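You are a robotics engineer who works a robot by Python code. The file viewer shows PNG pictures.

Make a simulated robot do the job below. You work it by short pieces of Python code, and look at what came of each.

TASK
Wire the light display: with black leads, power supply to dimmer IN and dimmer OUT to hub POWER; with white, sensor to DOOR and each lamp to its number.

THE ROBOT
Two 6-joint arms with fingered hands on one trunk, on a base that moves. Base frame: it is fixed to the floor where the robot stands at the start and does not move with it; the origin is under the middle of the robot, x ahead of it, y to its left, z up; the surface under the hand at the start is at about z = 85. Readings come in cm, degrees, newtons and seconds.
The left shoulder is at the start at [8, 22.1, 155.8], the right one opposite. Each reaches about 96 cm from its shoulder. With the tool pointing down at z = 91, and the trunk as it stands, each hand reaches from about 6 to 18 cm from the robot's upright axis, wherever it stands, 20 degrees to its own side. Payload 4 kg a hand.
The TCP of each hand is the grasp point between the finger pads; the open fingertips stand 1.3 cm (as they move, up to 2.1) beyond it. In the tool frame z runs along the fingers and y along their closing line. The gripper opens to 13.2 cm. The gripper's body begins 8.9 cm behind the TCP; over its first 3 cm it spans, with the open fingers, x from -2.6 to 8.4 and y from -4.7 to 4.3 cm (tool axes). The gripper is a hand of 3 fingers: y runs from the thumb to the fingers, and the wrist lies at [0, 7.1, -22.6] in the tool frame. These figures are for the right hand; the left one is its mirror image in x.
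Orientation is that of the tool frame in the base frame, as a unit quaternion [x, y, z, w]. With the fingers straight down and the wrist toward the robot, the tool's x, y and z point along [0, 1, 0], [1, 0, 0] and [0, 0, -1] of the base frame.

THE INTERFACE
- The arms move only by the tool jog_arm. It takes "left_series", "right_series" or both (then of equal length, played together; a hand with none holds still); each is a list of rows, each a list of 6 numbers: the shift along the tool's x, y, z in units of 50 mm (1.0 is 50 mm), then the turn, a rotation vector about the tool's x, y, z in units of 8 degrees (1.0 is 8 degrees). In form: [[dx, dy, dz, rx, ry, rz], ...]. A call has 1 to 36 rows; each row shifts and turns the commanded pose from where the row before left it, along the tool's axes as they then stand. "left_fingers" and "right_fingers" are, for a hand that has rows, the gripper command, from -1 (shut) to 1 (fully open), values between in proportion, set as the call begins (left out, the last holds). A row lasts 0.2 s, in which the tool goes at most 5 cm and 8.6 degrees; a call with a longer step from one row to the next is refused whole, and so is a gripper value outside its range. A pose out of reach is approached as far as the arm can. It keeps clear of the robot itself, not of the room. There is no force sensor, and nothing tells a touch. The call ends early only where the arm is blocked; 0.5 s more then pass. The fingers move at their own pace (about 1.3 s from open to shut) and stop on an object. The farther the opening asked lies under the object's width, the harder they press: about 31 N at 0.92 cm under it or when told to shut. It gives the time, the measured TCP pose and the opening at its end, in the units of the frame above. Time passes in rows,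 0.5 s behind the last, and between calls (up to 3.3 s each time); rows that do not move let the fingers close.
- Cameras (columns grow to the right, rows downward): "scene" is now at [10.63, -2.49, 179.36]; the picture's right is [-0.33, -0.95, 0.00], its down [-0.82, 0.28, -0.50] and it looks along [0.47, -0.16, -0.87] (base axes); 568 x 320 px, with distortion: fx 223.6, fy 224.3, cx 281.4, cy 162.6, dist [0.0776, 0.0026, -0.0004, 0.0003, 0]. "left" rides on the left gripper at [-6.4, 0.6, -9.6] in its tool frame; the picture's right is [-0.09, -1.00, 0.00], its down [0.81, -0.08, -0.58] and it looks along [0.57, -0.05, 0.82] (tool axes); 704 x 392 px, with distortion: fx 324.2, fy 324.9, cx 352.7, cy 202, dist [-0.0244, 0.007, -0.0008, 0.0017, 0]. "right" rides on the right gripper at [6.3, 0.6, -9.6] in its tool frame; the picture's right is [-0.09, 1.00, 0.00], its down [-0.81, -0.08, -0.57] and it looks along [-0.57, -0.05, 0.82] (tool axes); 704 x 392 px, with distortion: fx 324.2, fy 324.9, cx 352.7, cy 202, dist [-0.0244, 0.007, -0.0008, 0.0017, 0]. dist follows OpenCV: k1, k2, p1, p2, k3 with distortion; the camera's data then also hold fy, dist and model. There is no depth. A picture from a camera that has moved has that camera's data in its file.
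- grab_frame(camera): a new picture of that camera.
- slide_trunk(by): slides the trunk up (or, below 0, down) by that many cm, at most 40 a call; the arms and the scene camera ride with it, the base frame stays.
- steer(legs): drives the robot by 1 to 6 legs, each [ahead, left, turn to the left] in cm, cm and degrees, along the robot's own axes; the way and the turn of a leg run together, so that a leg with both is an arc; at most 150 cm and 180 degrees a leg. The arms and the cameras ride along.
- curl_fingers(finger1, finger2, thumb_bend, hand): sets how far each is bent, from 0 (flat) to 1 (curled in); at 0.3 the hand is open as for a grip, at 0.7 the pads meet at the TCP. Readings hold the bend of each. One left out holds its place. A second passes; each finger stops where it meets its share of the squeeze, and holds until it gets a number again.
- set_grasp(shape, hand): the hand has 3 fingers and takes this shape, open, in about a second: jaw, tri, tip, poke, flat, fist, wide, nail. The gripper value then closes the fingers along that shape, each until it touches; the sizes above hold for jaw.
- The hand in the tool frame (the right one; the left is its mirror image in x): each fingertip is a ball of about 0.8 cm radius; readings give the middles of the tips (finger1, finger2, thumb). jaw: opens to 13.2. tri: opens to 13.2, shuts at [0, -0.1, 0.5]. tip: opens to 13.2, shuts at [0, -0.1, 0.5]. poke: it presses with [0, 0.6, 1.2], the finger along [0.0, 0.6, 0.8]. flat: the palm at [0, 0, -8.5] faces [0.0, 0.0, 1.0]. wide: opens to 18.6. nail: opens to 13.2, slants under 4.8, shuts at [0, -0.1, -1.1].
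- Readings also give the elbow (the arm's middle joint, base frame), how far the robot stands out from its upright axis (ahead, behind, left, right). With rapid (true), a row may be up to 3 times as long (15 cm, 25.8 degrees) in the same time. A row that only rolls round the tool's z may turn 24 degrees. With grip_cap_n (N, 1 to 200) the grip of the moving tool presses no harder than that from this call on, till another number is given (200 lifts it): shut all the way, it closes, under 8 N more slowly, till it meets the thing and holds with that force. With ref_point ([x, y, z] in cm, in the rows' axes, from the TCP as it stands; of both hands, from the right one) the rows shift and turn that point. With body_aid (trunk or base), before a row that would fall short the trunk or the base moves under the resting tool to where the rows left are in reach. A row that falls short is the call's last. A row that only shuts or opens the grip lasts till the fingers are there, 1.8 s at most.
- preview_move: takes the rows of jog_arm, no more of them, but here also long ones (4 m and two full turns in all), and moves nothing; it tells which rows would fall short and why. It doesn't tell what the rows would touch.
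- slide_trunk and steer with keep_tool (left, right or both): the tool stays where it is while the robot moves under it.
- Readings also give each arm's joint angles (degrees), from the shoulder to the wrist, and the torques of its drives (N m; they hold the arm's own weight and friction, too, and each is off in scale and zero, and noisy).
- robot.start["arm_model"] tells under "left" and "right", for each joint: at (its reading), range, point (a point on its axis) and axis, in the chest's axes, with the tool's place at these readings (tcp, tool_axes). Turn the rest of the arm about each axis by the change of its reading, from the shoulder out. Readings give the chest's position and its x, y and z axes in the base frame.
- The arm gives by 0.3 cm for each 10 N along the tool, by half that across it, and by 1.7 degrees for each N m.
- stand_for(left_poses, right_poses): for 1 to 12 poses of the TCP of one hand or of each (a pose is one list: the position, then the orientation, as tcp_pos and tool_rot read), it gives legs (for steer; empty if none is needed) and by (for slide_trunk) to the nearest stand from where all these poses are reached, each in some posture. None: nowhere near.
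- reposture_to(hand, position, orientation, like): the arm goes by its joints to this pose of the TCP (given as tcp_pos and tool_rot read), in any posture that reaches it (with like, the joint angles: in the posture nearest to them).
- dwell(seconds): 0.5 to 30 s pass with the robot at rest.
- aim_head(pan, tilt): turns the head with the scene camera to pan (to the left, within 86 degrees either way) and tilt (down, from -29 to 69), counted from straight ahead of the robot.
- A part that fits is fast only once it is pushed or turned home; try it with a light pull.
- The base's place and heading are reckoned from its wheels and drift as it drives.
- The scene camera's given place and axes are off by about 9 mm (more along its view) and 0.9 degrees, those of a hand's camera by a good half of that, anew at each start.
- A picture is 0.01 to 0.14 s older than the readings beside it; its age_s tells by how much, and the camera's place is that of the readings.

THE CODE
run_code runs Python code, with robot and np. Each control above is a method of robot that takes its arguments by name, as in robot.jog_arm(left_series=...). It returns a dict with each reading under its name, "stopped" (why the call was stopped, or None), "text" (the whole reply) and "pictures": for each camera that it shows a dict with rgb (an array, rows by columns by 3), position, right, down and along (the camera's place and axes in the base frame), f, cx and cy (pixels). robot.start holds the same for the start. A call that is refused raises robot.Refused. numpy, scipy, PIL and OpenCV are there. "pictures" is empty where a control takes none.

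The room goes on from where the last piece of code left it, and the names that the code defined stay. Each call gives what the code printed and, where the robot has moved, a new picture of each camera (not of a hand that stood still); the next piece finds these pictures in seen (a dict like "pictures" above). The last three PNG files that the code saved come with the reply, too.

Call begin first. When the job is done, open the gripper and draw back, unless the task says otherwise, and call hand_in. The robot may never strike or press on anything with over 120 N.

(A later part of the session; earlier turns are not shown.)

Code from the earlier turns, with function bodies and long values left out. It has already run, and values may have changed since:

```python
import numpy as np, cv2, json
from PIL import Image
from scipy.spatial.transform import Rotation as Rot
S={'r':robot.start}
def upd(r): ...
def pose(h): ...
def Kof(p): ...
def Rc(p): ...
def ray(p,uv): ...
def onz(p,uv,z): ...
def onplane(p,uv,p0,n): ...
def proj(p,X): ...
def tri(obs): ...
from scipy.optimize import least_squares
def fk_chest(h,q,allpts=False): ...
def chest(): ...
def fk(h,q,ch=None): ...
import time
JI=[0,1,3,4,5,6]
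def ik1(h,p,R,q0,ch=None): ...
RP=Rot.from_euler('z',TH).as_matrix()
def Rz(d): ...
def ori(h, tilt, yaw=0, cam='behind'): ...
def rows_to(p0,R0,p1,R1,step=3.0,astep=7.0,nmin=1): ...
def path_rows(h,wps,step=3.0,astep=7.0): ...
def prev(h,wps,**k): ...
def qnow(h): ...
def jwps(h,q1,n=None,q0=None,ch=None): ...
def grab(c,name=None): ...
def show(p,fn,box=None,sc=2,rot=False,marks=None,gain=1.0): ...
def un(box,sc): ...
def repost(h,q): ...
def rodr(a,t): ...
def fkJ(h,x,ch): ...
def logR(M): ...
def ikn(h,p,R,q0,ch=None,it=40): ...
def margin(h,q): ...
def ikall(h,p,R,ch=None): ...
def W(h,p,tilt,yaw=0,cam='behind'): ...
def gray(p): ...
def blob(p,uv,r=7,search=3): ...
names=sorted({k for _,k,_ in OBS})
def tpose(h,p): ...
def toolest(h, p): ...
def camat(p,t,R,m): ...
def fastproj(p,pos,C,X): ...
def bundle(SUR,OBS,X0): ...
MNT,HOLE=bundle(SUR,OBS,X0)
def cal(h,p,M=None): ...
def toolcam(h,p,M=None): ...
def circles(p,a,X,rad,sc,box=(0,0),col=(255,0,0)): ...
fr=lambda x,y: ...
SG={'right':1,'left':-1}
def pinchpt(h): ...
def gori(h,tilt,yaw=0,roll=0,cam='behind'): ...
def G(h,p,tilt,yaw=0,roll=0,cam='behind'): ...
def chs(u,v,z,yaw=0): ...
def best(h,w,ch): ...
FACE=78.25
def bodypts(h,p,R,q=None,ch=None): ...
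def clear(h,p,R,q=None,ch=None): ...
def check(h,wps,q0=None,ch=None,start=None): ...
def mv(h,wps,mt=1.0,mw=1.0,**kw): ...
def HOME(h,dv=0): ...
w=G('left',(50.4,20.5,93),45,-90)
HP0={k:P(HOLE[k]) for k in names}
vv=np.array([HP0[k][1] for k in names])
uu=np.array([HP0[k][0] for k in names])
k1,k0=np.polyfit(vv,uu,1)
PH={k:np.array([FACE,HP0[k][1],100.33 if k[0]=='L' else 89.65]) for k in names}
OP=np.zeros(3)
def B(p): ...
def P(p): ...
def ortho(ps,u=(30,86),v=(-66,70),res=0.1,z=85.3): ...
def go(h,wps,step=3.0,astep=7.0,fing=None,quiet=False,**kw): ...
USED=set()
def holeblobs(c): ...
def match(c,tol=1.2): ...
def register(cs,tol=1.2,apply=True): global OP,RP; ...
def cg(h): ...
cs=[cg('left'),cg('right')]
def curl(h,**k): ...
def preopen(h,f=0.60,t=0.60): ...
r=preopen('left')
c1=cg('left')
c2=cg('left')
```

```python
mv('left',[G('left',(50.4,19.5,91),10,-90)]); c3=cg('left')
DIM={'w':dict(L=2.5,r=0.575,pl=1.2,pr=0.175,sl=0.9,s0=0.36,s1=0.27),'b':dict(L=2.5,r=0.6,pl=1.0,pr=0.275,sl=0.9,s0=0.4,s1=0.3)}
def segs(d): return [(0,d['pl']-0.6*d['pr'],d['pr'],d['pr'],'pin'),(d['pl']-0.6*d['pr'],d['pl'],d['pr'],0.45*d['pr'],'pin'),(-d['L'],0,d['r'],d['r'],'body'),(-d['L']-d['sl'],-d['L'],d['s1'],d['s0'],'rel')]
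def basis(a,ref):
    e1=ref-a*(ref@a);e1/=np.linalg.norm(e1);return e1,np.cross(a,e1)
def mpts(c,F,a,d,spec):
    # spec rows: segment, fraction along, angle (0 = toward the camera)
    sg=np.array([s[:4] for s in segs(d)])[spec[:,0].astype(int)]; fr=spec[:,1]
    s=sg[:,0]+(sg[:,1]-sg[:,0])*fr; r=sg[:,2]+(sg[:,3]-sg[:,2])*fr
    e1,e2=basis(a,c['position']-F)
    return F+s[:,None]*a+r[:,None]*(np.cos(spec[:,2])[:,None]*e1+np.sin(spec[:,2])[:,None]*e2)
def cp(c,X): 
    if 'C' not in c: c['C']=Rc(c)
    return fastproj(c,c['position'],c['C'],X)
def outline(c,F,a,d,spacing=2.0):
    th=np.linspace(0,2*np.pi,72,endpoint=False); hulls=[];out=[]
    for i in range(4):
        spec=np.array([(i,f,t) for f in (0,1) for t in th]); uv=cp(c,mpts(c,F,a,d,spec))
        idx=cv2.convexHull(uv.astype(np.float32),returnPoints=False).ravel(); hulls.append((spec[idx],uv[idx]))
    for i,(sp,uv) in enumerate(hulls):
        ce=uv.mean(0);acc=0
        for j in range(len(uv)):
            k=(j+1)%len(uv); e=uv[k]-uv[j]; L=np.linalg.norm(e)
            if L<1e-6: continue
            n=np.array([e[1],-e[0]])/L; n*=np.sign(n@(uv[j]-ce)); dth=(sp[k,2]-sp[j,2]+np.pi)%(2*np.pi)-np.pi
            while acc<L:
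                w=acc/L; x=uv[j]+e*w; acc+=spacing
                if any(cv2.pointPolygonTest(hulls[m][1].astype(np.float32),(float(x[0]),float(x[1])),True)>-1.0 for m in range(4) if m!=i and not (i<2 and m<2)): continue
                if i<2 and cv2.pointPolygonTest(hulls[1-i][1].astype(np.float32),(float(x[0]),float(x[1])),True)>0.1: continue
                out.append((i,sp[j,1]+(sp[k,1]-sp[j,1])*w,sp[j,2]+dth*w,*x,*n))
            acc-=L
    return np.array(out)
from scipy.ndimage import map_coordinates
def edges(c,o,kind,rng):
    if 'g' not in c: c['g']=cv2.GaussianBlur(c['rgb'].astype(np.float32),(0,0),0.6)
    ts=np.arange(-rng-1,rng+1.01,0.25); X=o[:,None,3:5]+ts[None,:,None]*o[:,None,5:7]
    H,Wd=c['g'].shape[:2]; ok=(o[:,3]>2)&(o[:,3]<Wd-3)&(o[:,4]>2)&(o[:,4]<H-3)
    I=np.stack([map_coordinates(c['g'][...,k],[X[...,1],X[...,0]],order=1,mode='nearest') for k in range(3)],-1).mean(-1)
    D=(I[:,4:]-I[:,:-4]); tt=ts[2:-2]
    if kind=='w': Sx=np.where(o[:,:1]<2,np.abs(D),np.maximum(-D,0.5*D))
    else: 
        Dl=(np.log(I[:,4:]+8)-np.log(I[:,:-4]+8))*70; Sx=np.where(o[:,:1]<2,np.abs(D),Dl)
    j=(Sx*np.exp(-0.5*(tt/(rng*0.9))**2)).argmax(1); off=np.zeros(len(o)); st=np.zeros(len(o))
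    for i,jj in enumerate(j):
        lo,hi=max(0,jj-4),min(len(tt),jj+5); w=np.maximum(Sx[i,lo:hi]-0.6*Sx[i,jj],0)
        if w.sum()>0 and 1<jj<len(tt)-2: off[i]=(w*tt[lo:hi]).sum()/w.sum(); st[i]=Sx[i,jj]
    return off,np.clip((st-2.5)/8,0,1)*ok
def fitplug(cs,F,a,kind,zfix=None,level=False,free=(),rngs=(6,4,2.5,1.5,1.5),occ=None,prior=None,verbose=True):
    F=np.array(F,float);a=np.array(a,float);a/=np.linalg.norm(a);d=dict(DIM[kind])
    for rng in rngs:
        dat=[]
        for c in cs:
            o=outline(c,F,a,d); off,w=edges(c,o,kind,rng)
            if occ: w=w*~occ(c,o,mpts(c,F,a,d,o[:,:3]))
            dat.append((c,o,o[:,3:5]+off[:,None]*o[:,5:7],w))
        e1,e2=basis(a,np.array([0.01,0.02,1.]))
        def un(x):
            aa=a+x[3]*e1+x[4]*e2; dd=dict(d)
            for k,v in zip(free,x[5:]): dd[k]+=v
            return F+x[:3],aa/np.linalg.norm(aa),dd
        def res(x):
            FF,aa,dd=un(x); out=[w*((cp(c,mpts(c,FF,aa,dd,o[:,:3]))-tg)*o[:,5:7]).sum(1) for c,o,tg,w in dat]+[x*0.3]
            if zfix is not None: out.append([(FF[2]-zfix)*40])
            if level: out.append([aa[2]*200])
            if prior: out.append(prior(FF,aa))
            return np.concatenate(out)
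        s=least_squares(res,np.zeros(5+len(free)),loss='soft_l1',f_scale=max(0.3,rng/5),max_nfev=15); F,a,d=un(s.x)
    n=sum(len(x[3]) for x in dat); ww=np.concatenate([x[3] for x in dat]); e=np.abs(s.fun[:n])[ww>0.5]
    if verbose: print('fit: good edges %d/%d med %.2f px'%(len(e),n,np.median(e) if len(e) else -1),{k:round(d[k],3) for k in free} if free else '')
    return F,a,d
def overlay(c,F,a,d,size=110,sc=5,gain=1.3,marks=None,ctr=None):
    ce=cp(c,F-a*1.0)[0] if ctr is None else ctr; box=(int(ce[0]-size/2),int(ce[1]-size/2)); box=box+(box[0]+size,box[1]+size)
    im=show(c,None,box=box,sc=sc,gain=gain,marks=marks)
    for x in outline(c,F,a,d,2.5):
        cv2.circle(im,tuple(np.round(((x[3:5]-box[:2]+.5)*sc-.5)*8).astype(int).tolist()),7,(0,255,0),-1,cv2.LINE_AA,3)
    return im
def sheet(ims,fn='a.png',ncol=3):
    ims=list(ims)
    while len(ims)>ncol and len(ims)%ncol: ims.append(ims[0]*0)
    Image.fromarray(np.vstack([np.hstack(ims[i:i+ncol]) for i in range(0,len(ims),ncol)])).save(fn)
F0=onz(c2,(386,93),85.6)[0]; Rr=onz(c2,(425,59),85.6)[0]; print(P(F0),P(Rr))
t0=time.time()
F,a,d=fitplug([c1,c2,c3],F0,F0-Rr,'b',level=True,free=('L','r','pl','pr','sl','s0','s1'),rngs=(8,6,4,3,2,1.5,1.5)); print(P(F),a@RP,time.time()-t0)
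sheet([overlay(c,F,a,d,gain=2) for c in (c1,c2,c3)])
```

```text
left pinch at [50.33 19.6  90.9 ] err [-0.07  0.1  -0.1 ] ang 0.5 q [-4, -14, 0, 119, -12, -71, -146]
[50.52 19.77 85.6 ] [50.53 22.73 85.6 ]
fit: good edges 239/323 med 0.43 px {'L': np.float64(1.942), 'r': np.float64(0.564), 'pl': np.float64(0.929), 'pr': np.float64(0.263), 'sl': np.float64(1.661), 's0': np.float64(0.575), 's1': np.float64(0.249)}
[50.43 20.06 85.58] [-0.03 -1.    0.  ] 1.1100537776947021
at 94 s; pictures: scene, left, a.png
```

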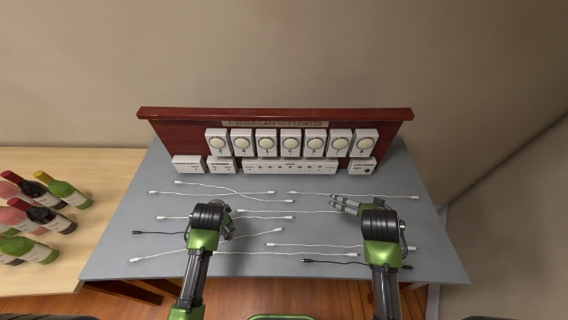

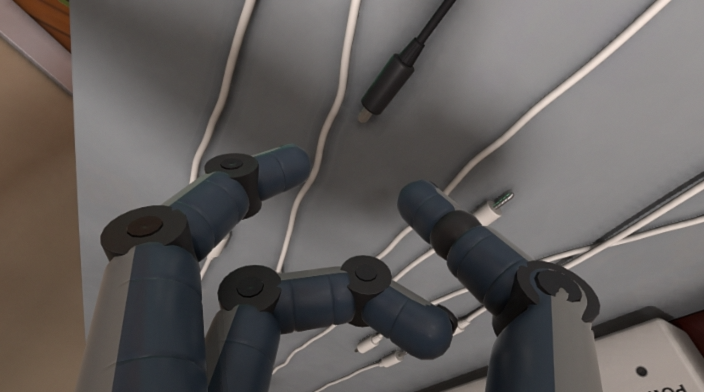

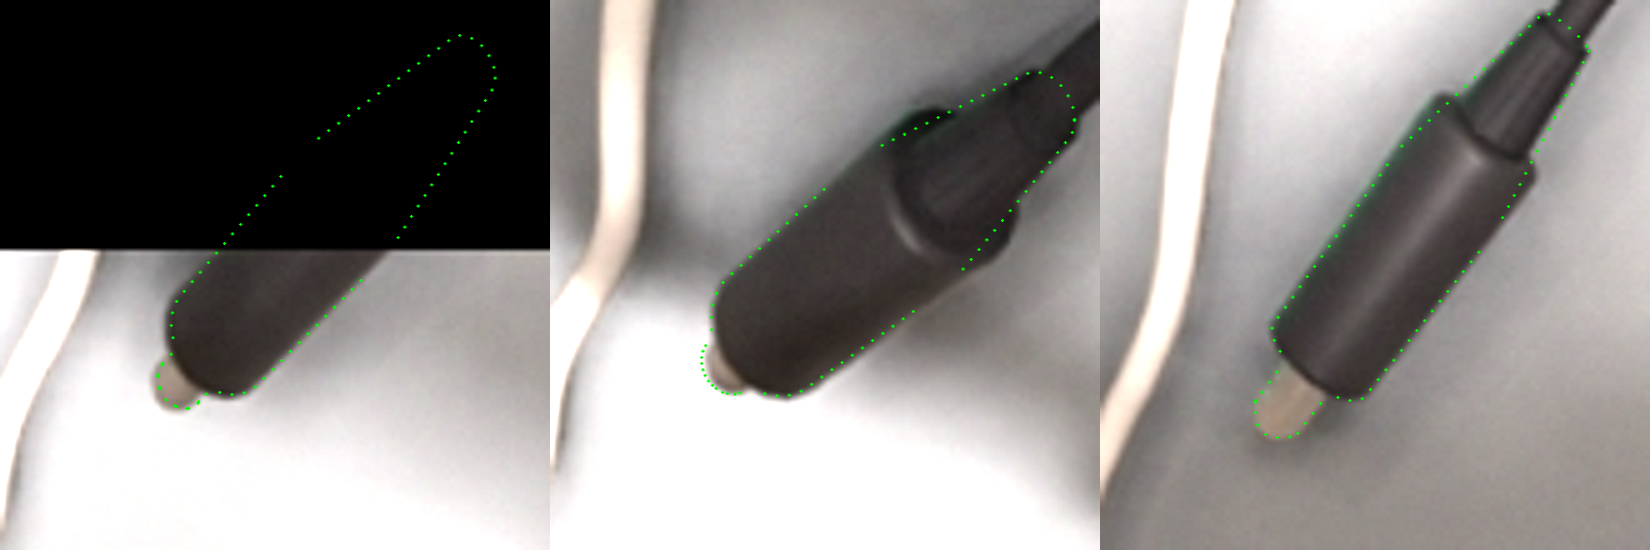

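```python
DIM['b'].update(L=2.6,r=0.575,pl=0.95,pr=0.275,sl=1.0,s0=0.37,s1=0.28)
F,a,d=fitplug([c3],F,a,'b',level=True,zfix=85.575,rngs=(3,2,1.5)); 
F,a,d=fitplug([c3],F,a,'b',level=True,zfix=85.575,free=('L','r','pl','pr','sl','s0','s1'),rngs=(2,1.5,1.5,1.5)); print(P(F),a@RP)
ims=[overlay(c3,F,a,d,gain=2)]; FB,aB,dB=F,a,d
p0=dict(robot.start['pictures']['right']); p0['state']=robot.start; c0=cal('right',p0); f=un((100,0),4)
for fr_,re_ in (((204,352),(155,158)),((1320,452),(1398,280))):
    F0=onz(c0,f(*fr_),85.57)[0];Rr=onz(c0,f(*re_),85.57)[0]
    Fw,aw,dw=fitplug([c0],F0,F0-Rr,'w',level=True,zfix=85.57,rngs=(4,3,2))
    Fw,aw,dw=fitplug([c0],Fw,aw,'w',level=True,zfix=85.57,free=('L','r','pl','pr','sl','s0','s1'),rngs=(2.5,2,1.5,1.5)); ims.append(overlay(c0,Fw,aw,dw))
sheet(ims)
```

```text
fit: good edges 104/114 med 0.10 px 
fit: good edges 104/115 med 0.06 px {'L': np.float64(2.542), 'r': np.float64(0.567), 'pl': np.float64(0.931), 'pr': np.float64(0.274), 'sl': np.float64(1.022), 's0': np.float64(0.38), 's1': np.float64(0.261)}
[50.43 20.06 85.58] [-0.03 -1.   -0.  ]
fit: good edges 98/105 med 0.19 px 
fit: good edges 107/110 med 0.15 px {'L': np.float64(2.537), 'r': np.float64(0.567), 'pl': np.float64(1.357), 'pr': np.float64(0.186), 'sl': np.float64(1.014), 's0': np.float64(0.342), 's1': np.float64(0.244)}
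fit: good edges 73/96 med 0.25 px 
fit: good edges 76/100 med 0.05 px {'L': np.float64(2.541), 'r': np.float64(0.555), 'pl': np.float64(1.387), 'pr': np.float64(0.16), 'sl': np.float64(1.032), 's0': np.float64(0.348), 's1': np.float64(0.238)}
at 94 s; pictures: a.png
```

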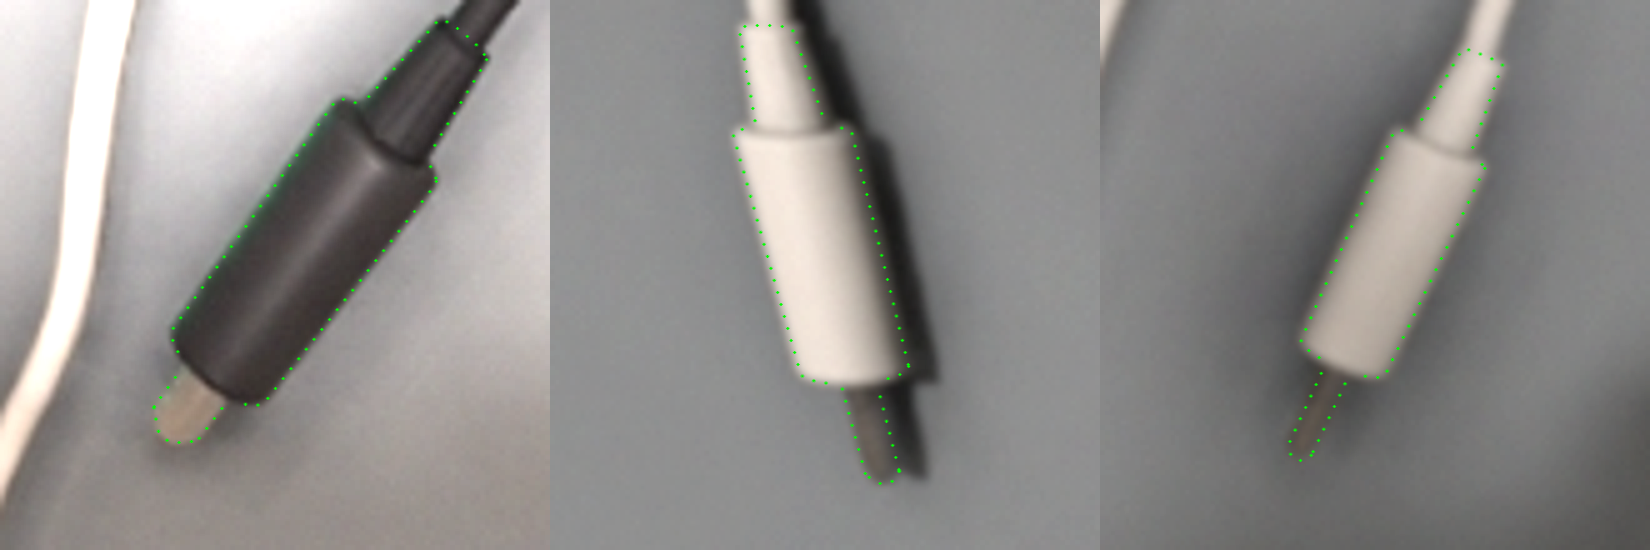

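```python
DIM['w'].update(L=2.54,r=0.562,pl=1.4,pr=0.175,sl=1.02,s0=0.345,s1=0.24); DIM['b'].update(L=2.54,r=0.567,pl=0.94,pr=0.275,sl=1.02,s0=0.38,s1=0.26)
def pinch(h):
    p,R=pose(h); return P(p+R@pinchpt(h))
F,a=FB,aB; ap=a@RP; yaw=np.degrees(np.arctan2(ap[1],ap[0])); g=P(F-a*1.75); print(g,yaw)
r=preopen('left',0.625,0.64); print(r['left_fingertips'])
mv('left',[G('left',(g[0],g[1],88),45,yaw,2)],mt=0.5)
upd(robot.jog_arm(left_series=[[0]*6],grip_cap_n=20))
c4=cg('left'); F,a,d=fitplug([c4],F,a,'b',level=True,zfix=85.575,rngs=(4,2,1.5)); print(P(F),a@RP)
mv('left',[G('left',(g[0],g[1],85.9),45,yaw,2)],mt=-0.3,step=0.7); print(S['r']['left_fingertips'],S['r']['left_joint torques'])
c5=cg('left')
sheet([overlay(c,F,a,d,size=160,sc=4,gain=2) for c in (c4,c5)])
```

```text
[50.48 21.81 85.58] -91.82935599815983
[[-1.2, 2.15, 0.56], [1.17, -2.19, -4.38], [0.0, -1.93, 0.36]]
Traceback (most recent call last):
  File "code30", line 7, in <module>
    mv('left',[G('left',(g[0],g[1],88),45,yaw,2)],mt=0.5)
    ~~^^^^^^^^^^^^^^^^^^^^^^^^^^^^^^^^^^^^^^^^^^^^^^^^^^^
  File "code24", line 32, in mv
    if c['margin']<1 or c['err']>0.1 or c['jump']>35 or c['table']<mt or c['wall']<mw: raise RuntimeError('path check failed %s'%c)
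                                                                                       ^^^^^^^^^^^^^^^^^^^^^^^^^^^^^^^^^^^^^^^^^^^^
RuntimeError: path check failed {'margin': -0.1, 'jump': 8.8, 'err': 0.0, 'minq6': 67, 'table': 2.13, 'wall': 21.58, 'q': array([  24.9,   -9. ,    0. ,  102.6,   37.7,  -70.3, -172.1])}
at 95 s; pictures: scene, left
```

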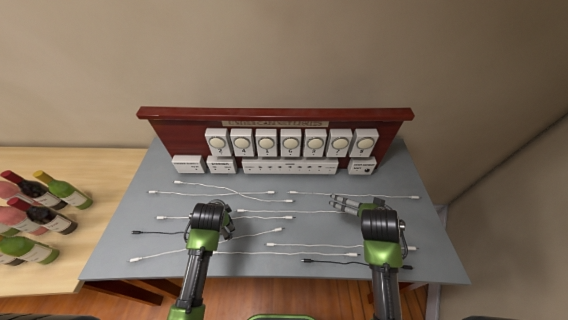

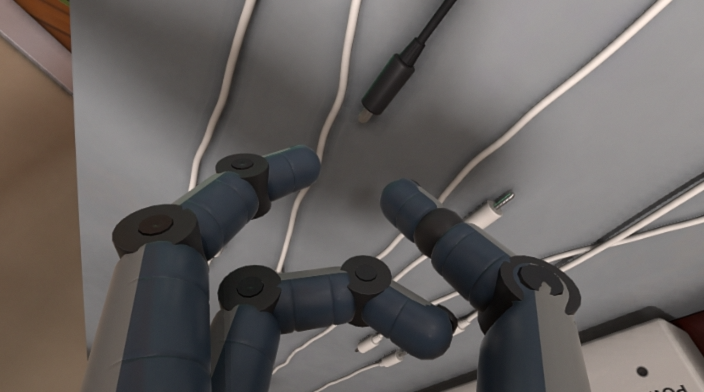

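```python
def chs(u,v,z,yaw=0): return (B([u,v,z]),RP@Rz(yaw))
def standnow():
    c,C=chest(); x=C[:,0]@RP; return np.r_[P(c),np.degrees(np.arctan2(x[1],x[0]))]
def ikseed(h,w,ch):
    # the usual wrist branch (joint 6 negative), with the roll left unwrapped
    q,e=ikn(h,*w,[0,10,0,85,0,-70,-110],ch,it=30); return q,e
def score(reqs,st):
    ch=chs(*st); m=99
    for h,w in reqs:
        q,e=ikseed(h,w,ch); m=min(m,min(margin(h,q),-q[5]-8) if e<0.05 else -50)
        if m<-20: break
    return m
def plan_stand(reqs,yaws=(0,),us=(0,4,8,12),zs=(135,140,145,150,155),vs=range(-24,41,4),cap=16,top=4):
    s0=standnow(); out=[]
    for y in yaws:
      for u in us:
        for v in vs:
          for z in zs:
            m=score(reqs,(u,v,z,y))
            if m>0: out.append((min(m,cap)-0.05*np.linalg.norm(np.array([u,v,z,y])-s0),round(m),(u,v,z,y)))
    out.sort(reverse=True); print('now',s0,round(score(reqs,s0)),[(m,s) for _,m,s in out[:top]]); return out[0][2] if out else None
def OBSV(h,v,z):
    # observer pose of hand h for a socket at v
    return W(h,(66,v-SG[h]*17,z+9),40,62*SG[h])
t0=time.time()
reqs=[('left',G('left',(g[0],g[1],85.9),45,yaw,2)),('left',G('left',(g[0],g[1],93),45,yaw,2)),('left',G('left',(76.5,30.7,89.65),45,0,8)),('left',G('left',(68,30.7,93),45,0,8)),('right',OBSV('right',30.7,89.65))]
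st=plan_stand(reqs); print(time.time()-t0)
```

```text
now [  7.3    0.02 145.78  -0.11] -2 [(17, (4, 8, 140, 0)), (19, (8, 12, 145, 0)), (18, (0, 8, 140, 0)), (19, (4, 12, 145, 0))]
5.418049097061157
at 95 s; pictures: none, as the robot has not moved
```

```python
def HOME(h,dv=0,z=None): 
    s=standnow(); o=Rz(s[3])@np.array([47,-SG[h]*(24+dv),0]); return G(h,(s[0]+o[0],s[1]+o[1],z or max(102,s[2]-40)),45,20*SG[h]+s[3])
def goto_stand(st,keep=None):
    s=standnow(); d=np.array(st,float)-s; loc=Rz(-s[3])@np.array([d[0],d[1],0]); kw={'keep_tool':keep} if keep else {}
    if d[2]>1: upd(robot.slide_trunk(by=float(d[2]),**kw))
    if np.linalg.norm(d[:2])>1 or abs(d[3])>1.5:
        legs=[[float(loc[0]),float(loc[1]),0.]]+([[0,0,float(d[3])]] if abs(d[3])>1.5 else [])
        upd(robot.steer(legs=legs,**kw))
    if d[2]<-1: upd(robot.slide_trunk(by=float(d[2]),**kw))
    print('stand',standnow(),S['r']['stands out'])
mv('left',[G('left',(50.4,21,97),30,-80),HOME('left')])
goto_stand((8,12,145,0))
register([cg('left'),cg('right')],tol=2)
mv('left',[G('left',(g[0],g[1],96),45,yaw,2),G('left',(g[0],g[1],88.5),45,yaw,2)],mt=0.5)
upd(robot.jog_arm(left_series=[[0]*6],grip_cap_n=20))
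c4=cg('left'); F,a,d=fitplug([c4],B(g+1.75*ap),RP@ap,'b',level=True,zfix=85.575,rngs=(8,6,4,2,1.5)); print(P(F),a@RP)
sheet([overlay(c,F,a,d,size=160,sc=4,gain=2) for c in (c4,)])
```

```text
left pinch at [ 54.34  23.74 105.93] err [-0.01 -0.2   0.15] ang 0.3 q [2, -16, 0, 140, -24, -88, -78]
stand [  7.96  11.88 145.95  -0.07] [50.1, 29.0, 32.3, 31.8]
register [['H4', 'H3', 'H2', 'H1', 'HP', 'L6', 'DO', 'DI', 'L1', 'PS', 'L4'], ['DI', 'DO', 'HP', 'H1', 'H2', 'H3', 'L2', 'H4', 'H5', 'L4', 'H6', 'H7', 'HD', 'L1', 'L6', 'L3', 'L7']] d [ 0.14 -0.16 -0.05 -0.05] rms 0.33
left pinch at [50.56 21.62 88.7 ] err [ 0.08 -0.19  0.2 ] ang 0.2 q [3, -15, 0, 109, 28, -59, -152]
fit: good edges 73/86 med 0.20 px 
[50.35 20.08 85.58] [-0.03 -1.   -0.  ]
at 103 s; pictures: scene, right, left, a.png
```

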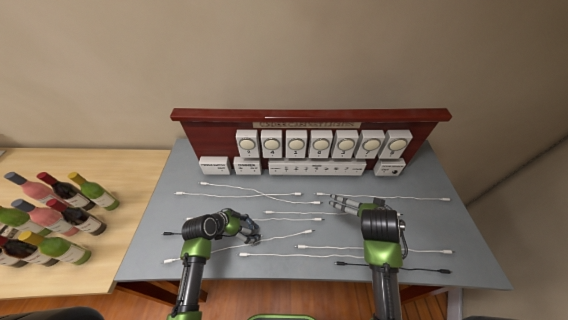

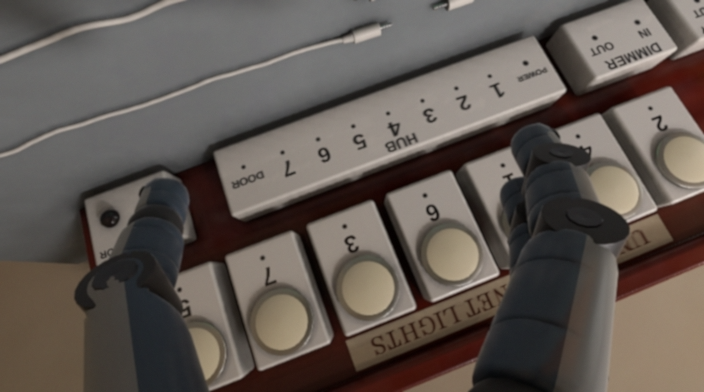

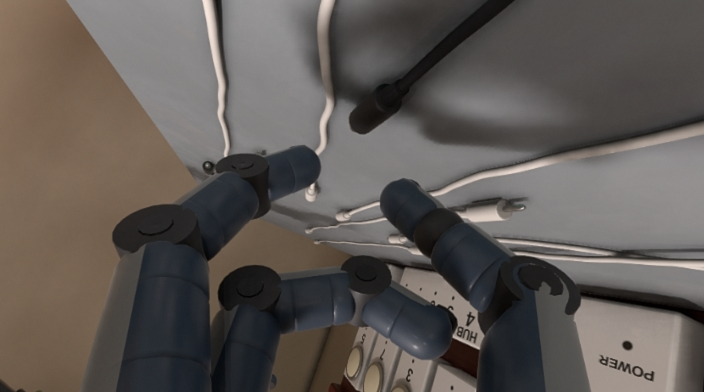

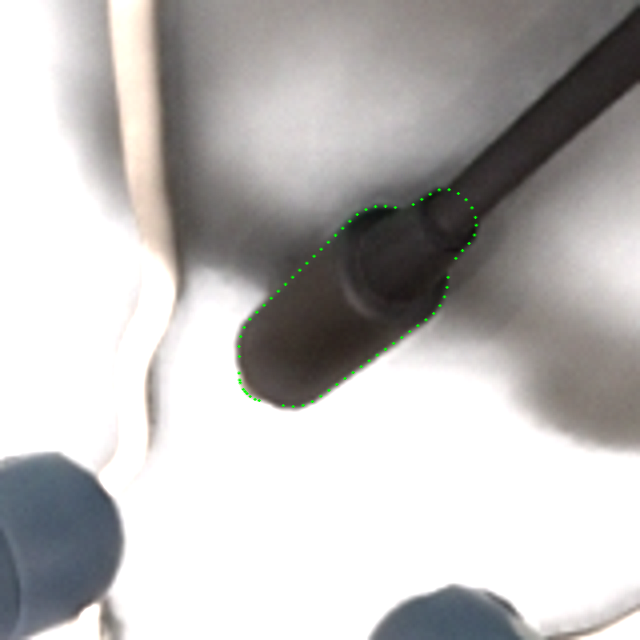

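```python
g=P(F-a*1.75)
r=preopen('left',0.652,0.652); print(r['left_fingertips'])
mv('left',[G('left',(g[0],g[1],87.2),45,yaw,2)],mt=0,step=0.7); print(S['r']['left_joint torques'])
mv('left',[G('left',(g[0],g[1],85.9),45,yaw,2)],mt=-0.3,step=0.5); print(S['r']['left_fingertips'],S['r']['left_joint torques'])
c5=cg('left')
sheet([overlay(c,F,a,d,size=200,sc=4,gain=2) for c in (c5,)])
```

```text
[[-1.14, 1.59, 0.51], [1.17, -2.19, -4.38], [-0.01, -1.66, 0.39]]
left pinch at [50.45 21.8  87.24] err [ 0.05 -0.03  0.04] ang 0.1 q [4, -15, 0, 107, 28, -57, -154]
[0.17, 4.38, -0.55, 7.23, 0.5, 0.6, 0.11]
left pinch at [50.5  21.65 86.04] err [ 0.1  -0.18  0.14] ang 0.6 q [4, -15, 0, 105, 29, -55, -155]
[[-1.14, 1.59, 0.51], [1.17, -2.19, -4.38], [-0.04, -1.58, 0.3]] [-0.4, 1.8, -0.26, 4.83, -0.36, -0.17, -0.17]
at 106 s; pictures: scene, left, a.png
```

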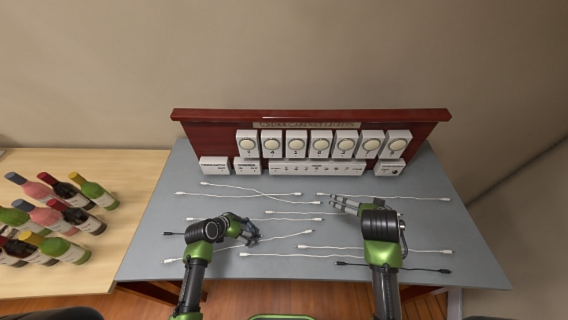

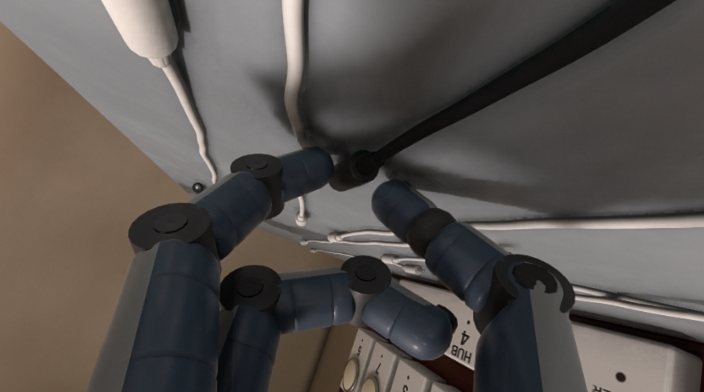

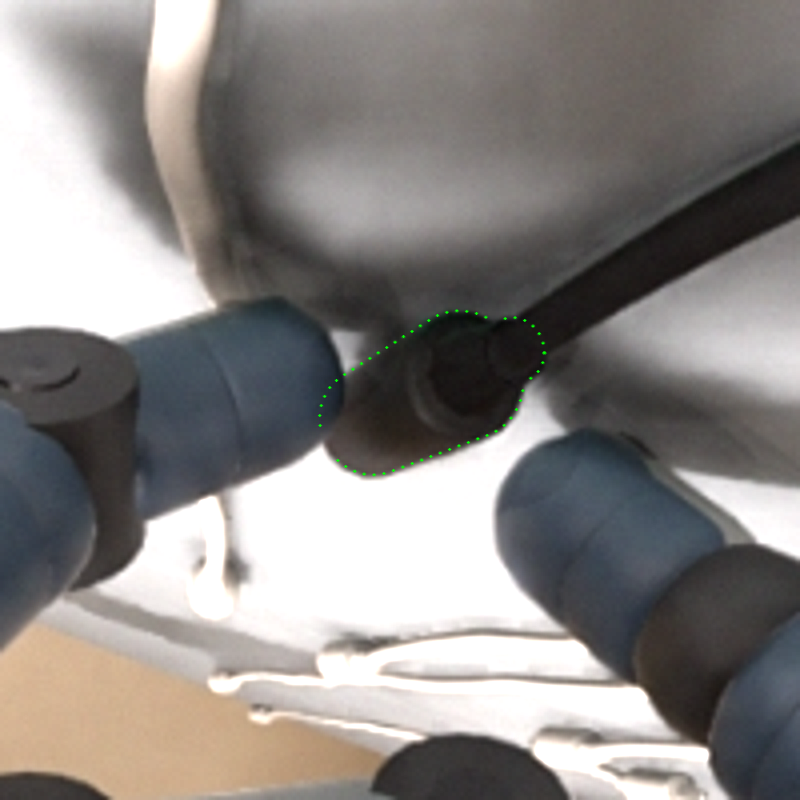

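```python
r=curl('left',finger1=0.72,thumb_bend=0.72); print(r['left_fingertips'],r['left_bend'],r['left_width'],pinch('left'))
c6=cg('left')
p,R=pose('left'); mv('left',[(p+[0,0,3],R)],mt=-1,step=0.8); print(S['r']['left_fingertips'],S['r']['left_bend'])
c7=cg('left')
sheet([overlay(c6,F,a,d,size=200,sc=4,gain=2),overlay(c7,F+(c7['t']-c6['t']),a,d,size=200,sc=4,gain=2)])
```

```text
[[-1.26, 0.95, 0.56], [1.17, -2.19, -4.38], [0.02, -1.0, 0.58]] [0.7, 1.0, 0.7] 0.73 [50.38 21.77 86.17]
left pinch at [50.23 21.75 88.7 ] err [-0.14 -0.02 -0.47] ang 0.5 q [4, -15, 0, 110, 28, -59, -152]
[[-1.2, 0.3, 0.21], [1.23, -2.16, -4.43], [0.07, -0.67, 0.47]] [0.73, 1.0, 0.7]
at 109 s; pictures: scene, left, a.png
```

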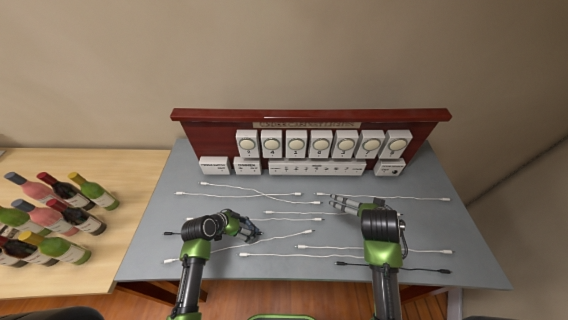

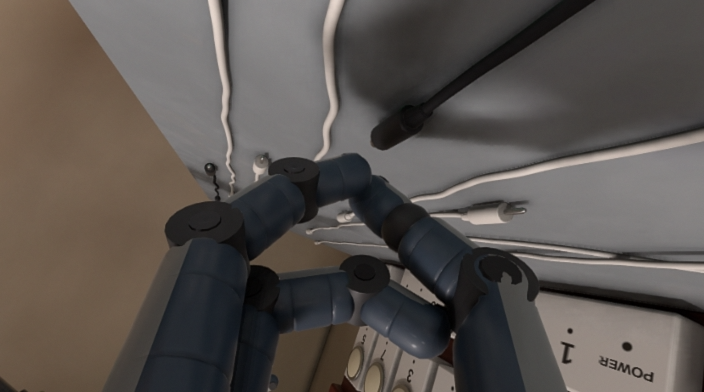

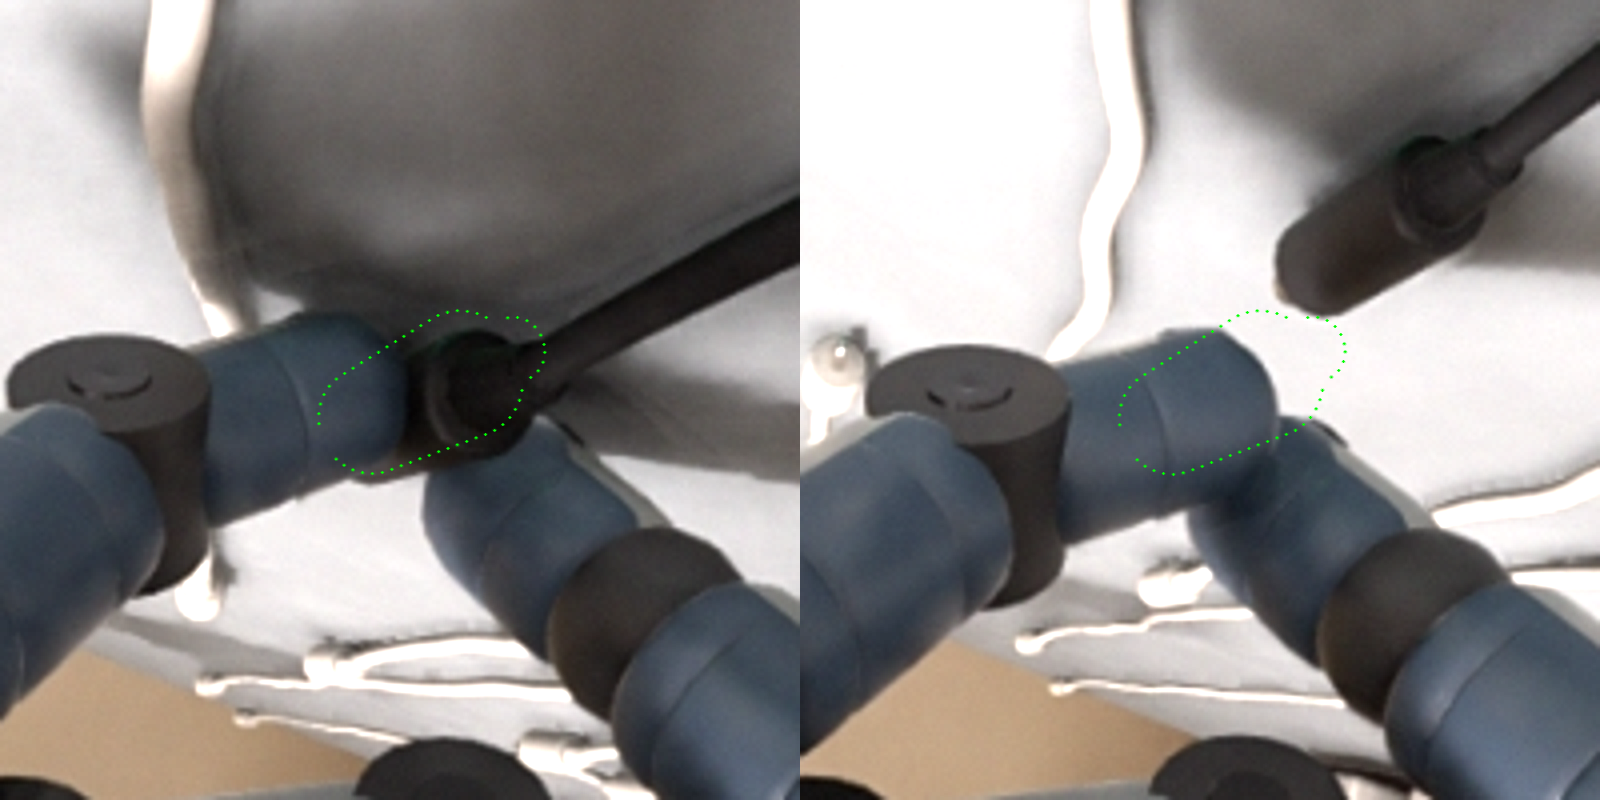

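```python
def tipsw(c): return c['t']+np.array(c['state'][c['h']+'_fingertips'])@c['R'].T
def seg_occ(c,X,A,Bp,rad):
    # is X hidden behind capsule A-Bp (or inside its outline and farther)?
    o=c['position']; D=X-o; L=np.linalg.norm(D,axis=1); D=D/L[:,None]; hid=np.zeros(len(X),bool)
    for s in np.linspace(0,1,8):
        q=A+(Bp-A)*s-o; t=D@q; dist=np.linalg.norm(q-t[:,None]*D,axis=1); hid|=(dist<rad)&(t<L+0.3)
    return hid
def occ_hand(h,tips,t,R):
    tips=np.array(tips); caps=[]
    for i,sy in ((0,1),(2,-1)):
        A=tips[i]; Bp=A+np.array([0,sy*1.6,-1.2]); C=A+np.array([0,sy*3.9,-3.8]); caps+=[(t+R@A,t+R@Bp,0.98),(t+R@Bp,t+R@C,1.25)]
    def f(c,o,X):
        hid=np.zeros(len(X),bool)
        for A,Bp,rad in caps: hid|=seg_occ(c,X,A,Bp,rad)
        return hid
    return f
def occ_of(c): return occ_hand(c['h'],c['state'][c['h']+'_fingertips'],c['t'],c['R'])
ims=[]
for c,F0 in ((c5,F),(c6,F+RP@[0.2,0,0]),(c7,F+RP@[0.2,0,0])):
    Fx,ax,_=fitplug([c],F0,a,'b',level=True,zfix=85.575,occ=occ_of(c),rngs=(6,4,3,2,1.5)); T=tipsw(c)[[0,2]]-Fx
    lat=np.cross([0,0,1],ax); print(P(Fx),ax@RP,'tips (along,lat,up)',np.c_[T@ax,T@lat,T[:,2]].round(2).tolist(),np.hypot(T@lat,T[:,2]))
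    ims.append(overlay(c,Fx,ax,d,size=140,sc=4,gain=2.5))
sheet(ims)
```

```text
fit: good edges 53/70 med 0.10 px 
[50.37 20.02 85.58] [-0.03 -1.    0.  ] tips (along,lat,up) [[-1.53, -1.64, 0.49], [-1.96, 1.7, 0.5]] [1.71 1.77]
fit: good edges 36/70 med 0.18 px 
[50.39 20.01 85.66] [-0.1  -0.99  0.  ] tips (along,lat,up) [[-1.75, -1.4, 0.26], [-1.7, 0.92, 0.55]] [1.42 1.07]
fit: good edges 41/78 med 0.30 px 
[51.3  19.88 85.58] [ 0.09 -1.   -0.  ] tips (along,lat,up) [[-2.53, -1.42, 2.95], [-1.67, -0.1, 3.32]] [3.28 3.33]
at 109 s; pictures: a.png
```

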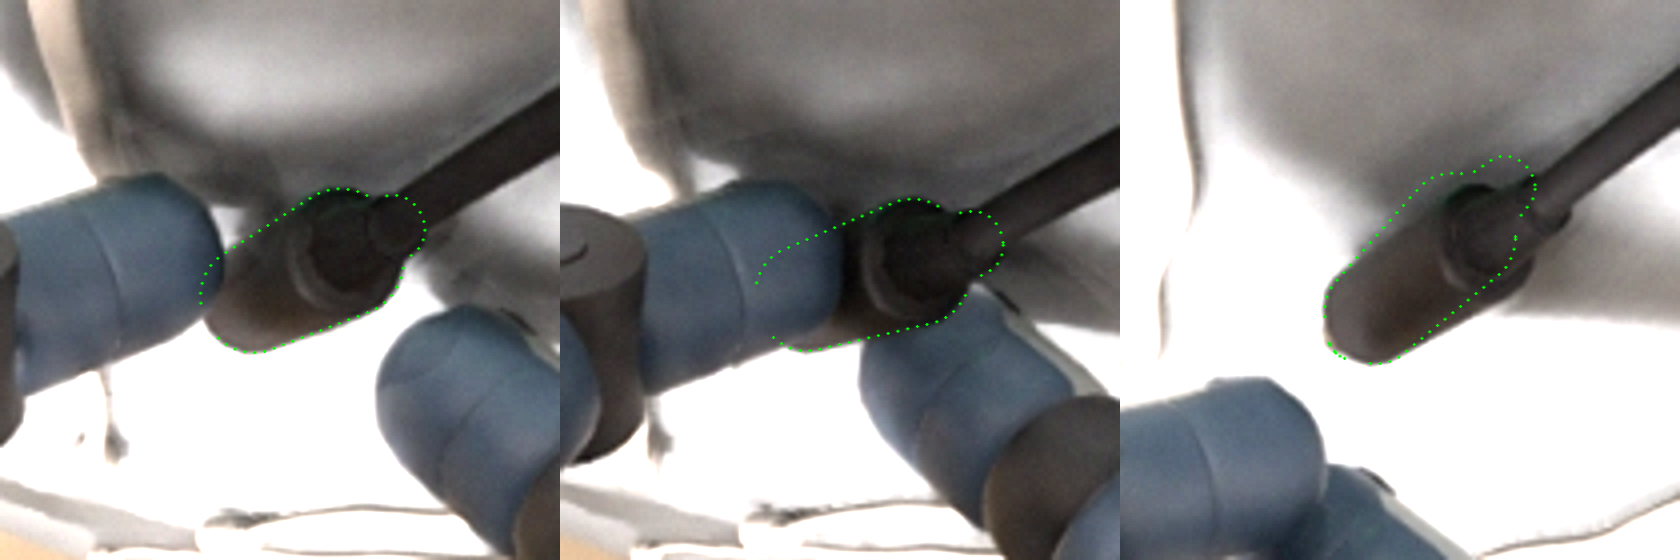

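```python
def rel(h,dp,rv=(0,0,0),about=None,step=0.5,astep=3,hold=0,**kw):
    # relative move in panel axes; rv in degrees about the point 'about' (tool frame)
    p,R=pose(h); dR=Rot.from_rotvec(RP@np.array(rv,float),degrees=True).as_matrix(); ab=pinchpt(h) if about is None else np.array(about)
    p1=p+RP@np.array(dp,float)+R@ab-dR@R@ab
    rows=rows_to(p,R,p1,dR@R,step,astep)+[[0.]*6]*hold
    while rows:
        r=upd(robot.jog_arm(**{h+'_series':rows[:36]},**kw)); rows=rows[36:]
        if r.get('stopped'): break
    return r
def wrench(h,tq0):
    q=qnow(h); p,R,J,_=fkJ(h,q[JI],chest()); dt=(np.array(S['r'][h+'_joint torques'])-tq0)[JI]
    return dt
preopen('left',0.677,0.677)
for tilt in (45,25,0):
    mv('left',[G('left',(62.5,25,90),tilt,-90,0)],quiet=True)
    mv('left',[G('left',(62.5,25,86.5),tilt,-90,0)],mt=0,step=1.5,quiet=True); z0=pinch('left')[2]
    tq0=np.array(S['r']['left_joint torques']); out=[]
    for k in range(7):
        rel('left',(0,0,-0.13)); p,R=pose('left'); T=(p+np.array(S['r']['left_fingertips'])@R.T)[[0,2],2]
        out.append((round(-0.13*(k+1),2),round(float(pinch('left')[2]),2),T.round(2).tolist(),wrench('left',tq0)[1:3].round(1).tolist()))
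        if wrench('left',tq0)[2]<-3.5: break
    print(tilt,z0); [print('  ',o) for o in out]
    rel('left',(0,0,3),step=1.5)
```

```text
45 86.6083702599318
   (-0.13, 86.39, [86.26, 86.4], [-0.5, -0.0])
   (-0.26, 86.3, [86.17, 86.31], [-0.5, 0.4])
   (-0.39, 86.28, [86.15, 86.29], [-0.6, 0.4])
   (-0.52, 86.16, [86.03, 86.17], [-0.8, -0.5])
   (-0.65, 86.16, [86.02, 86.08], [-3.4, -1.4])
   (-0.78, 86.2, [86.06, 86.12], [-4.3, -2.9])
   (-0.91, 85.98, [85.84, 86.05], [-3.8, -2.3])
25 86.38681567471139
   (-0.13, 86.42, [86.29, 86.45], [-0.4, -0.7])
   (-0.26, 86.17, [86.04, 86.2], [-0.5, -1.2])
   (-0.39, 86.11, [85.98, 86.14], [-1.0, -0.8])
   (-0.52, 86.18, [86.04, 86.14], [-2.8, -2.4])
   (-0.65, 85.99, [85.85, 86.05], [-2.9, -3.2])
   (-0.78, 85.98, [85.84, 86.09], [-2.8, -4.0])
0 86.42830260662417
   (-0.13, 86.41, [86.27, 86.29], [0.1, 0.5])
   (-0.26, 86.13, [85.99, 86.01], [-0.5, -0.3])
   (-0.39, 86.33, [86.19, 86.09], [-1.8, -2.6])
   (-0.52, 86.36, [86.22, 86.1], [-2.7, -3.6])
at 131 s; pictures: scene, left
```

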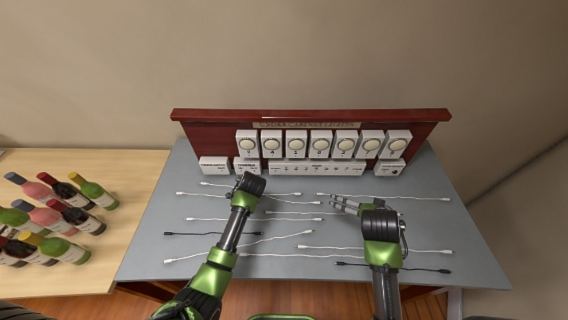

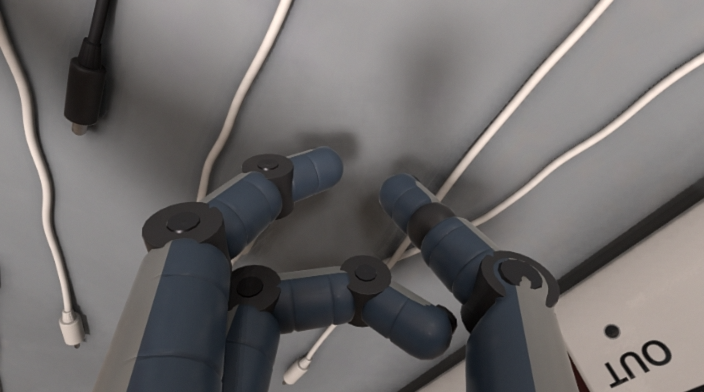

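```python
mv('left',[G('left',(57,12,100),45,-90,0)])
w=[W('right',(57,-4,101),45,45),W('right',(57,3,100),55,80)]
print(check('right',w)); mv('right',w)
cl=cg('left'); cr=cg('right')
T=tipsw(cl); uv=cp(cr,T); print(uv)
ce=uv[[0,2]].mean(0); box=(int(ce[0]-110),int(ce[1]-50),int(ce[0]+110),int(ce[1]+110))
a1=show(cr,None,box=box,sc=7,gain=2.2); circles(cr,a1,T,0.8,7,np.array(box)); Image.fromarray(a1[::-1,::-1]).save('a.png')
```

```text
left pinch at [ 57.02  12.06 100.02] err [0.02 0.06 0.02] ang 0.4 q [-13, -1, 0, 115, 12, -74, -126]
{'margin': 8.3, 'jump': 9.3, 'err': 0.0, 'minq6': 51, 'table': 12.9, 'wall': 12.98, 'q': array([   6.5,   -9.3,    0. ,  113.4,   44.8,  -56.7, -163.7])}
right pinch at [57.09  3.23 99.25] err [0.05 0.22 0.  ] ang 0.4 q [6, -10, 0, 114, 44, -57, -163]
[[397.77 191.33]
 [349.69 249.18]
 [346.15 189.45]]
at 136 s; pictures: scene, right, left, a.png
```

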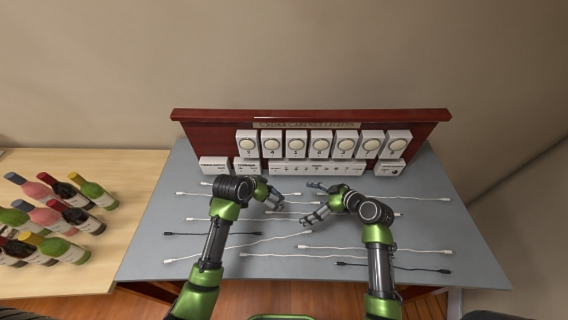

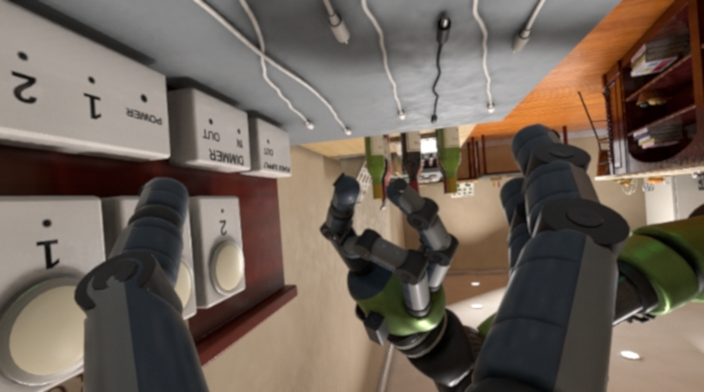

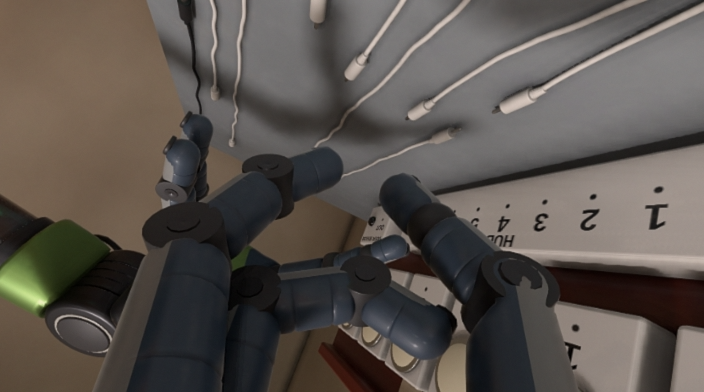

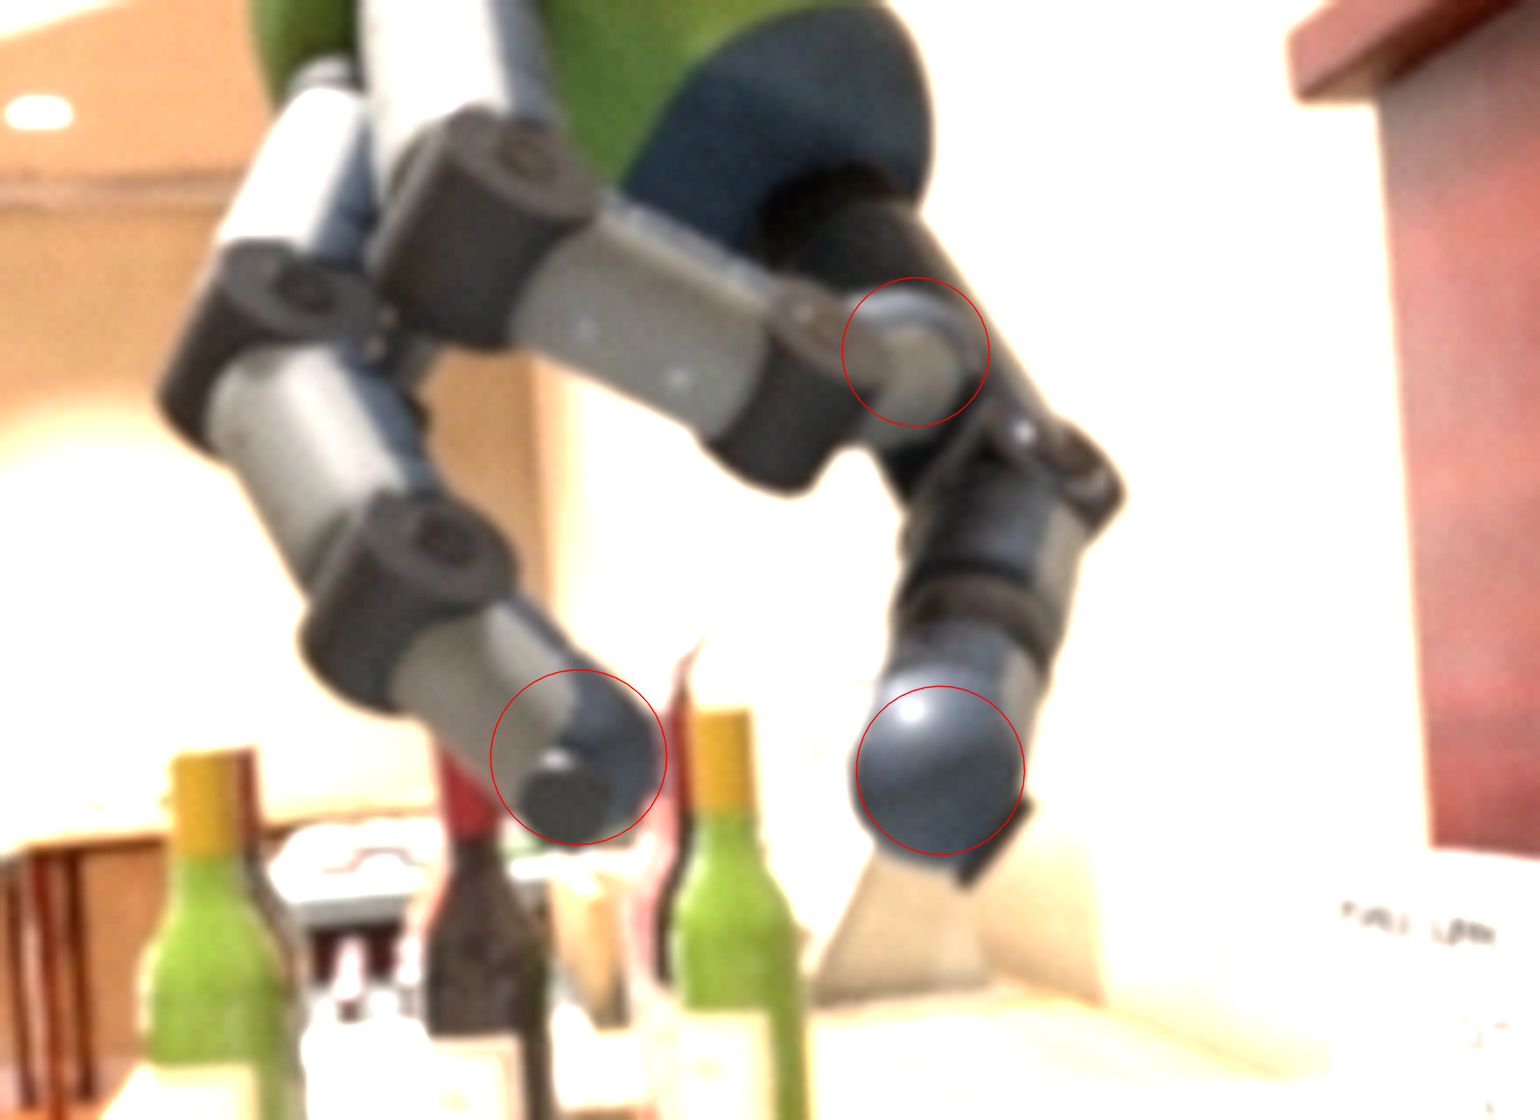

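```python
mv('right',[W('right',(52,6,91),47,80)])
preopen('left',0.645,0.645)
mv('left',[G('left',(51.3,20.5,91),20,-90)]); c=cg('left'); cr=cg('right')
F,a,d=fitplug([c],B([51.3,19.9,85.575]),RP@[0,-1,0],'b',level=True,zfix=85.575,rngs=(8,6,4,2,1.5)); print(P(F),a@RP)
ims=[overlay(c,F,a,d,size=140,sc=4,gain=2),overlay(cr,F,a,d,size=140,sc=4,gain=2)]
ap=a@RP; yaw=np.degrees(np.arctan2(ap[1],ap[0])); g=P(F-a*1.7)
mv('left',[G('left',(g[0],g[1],88),45,yaw,5)],mt=0)
mv('left',[G('left',(g[0],g[1],86.6),45,yaw,5)],mt=0,step=0.7); tq0=np.array(S['r']['left_joint torques'])
rel('left',(0,0,85.85-pinch('left')[2]),step=0.3,grip_cap_n=7); print(pinch('left'),wrench('left',tq0))
c5=cg('left'); cr5=cg('right'); ims.append(overlay(cr5,F,a,d,size=140,sc=4,gain=2))
sheet(ims)
```

```text
right pinch at [51.98  5.83 90.31] err [-0.05 -0.09  0.06] ang 0.4 q [-3, -18, 0, 110, 36, -43, -165]
left pinch at [51.27 20.61 91.01] err [-0.03  0.11  0.02] ang 0.3 q [-16, -11, 0, 116, -10, -72, -131]
fit: good edges 87/107 med 0.12 px 
[51.36 19.87 85.57] [-0.03 -1.    0.  ]
left pinch at [51.25 21.41 87.88] err [-0.16 -0.15 -0.12] ang 0.2 q [3, -15, 0, 107, 29, -54, -154]
left pinch at [51.42 21.48 86.55] err [ 0.02 -0.09 -0.05] ang 0.4 q [3, -15, 0, 105, 30, -53, -156]
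[51.54 21.52 86.01] [ 0.51 -1.73 -1.09 -0.84 -0.27 -0.27]
at 144 s; pictures: scene, right, left, a.png
```

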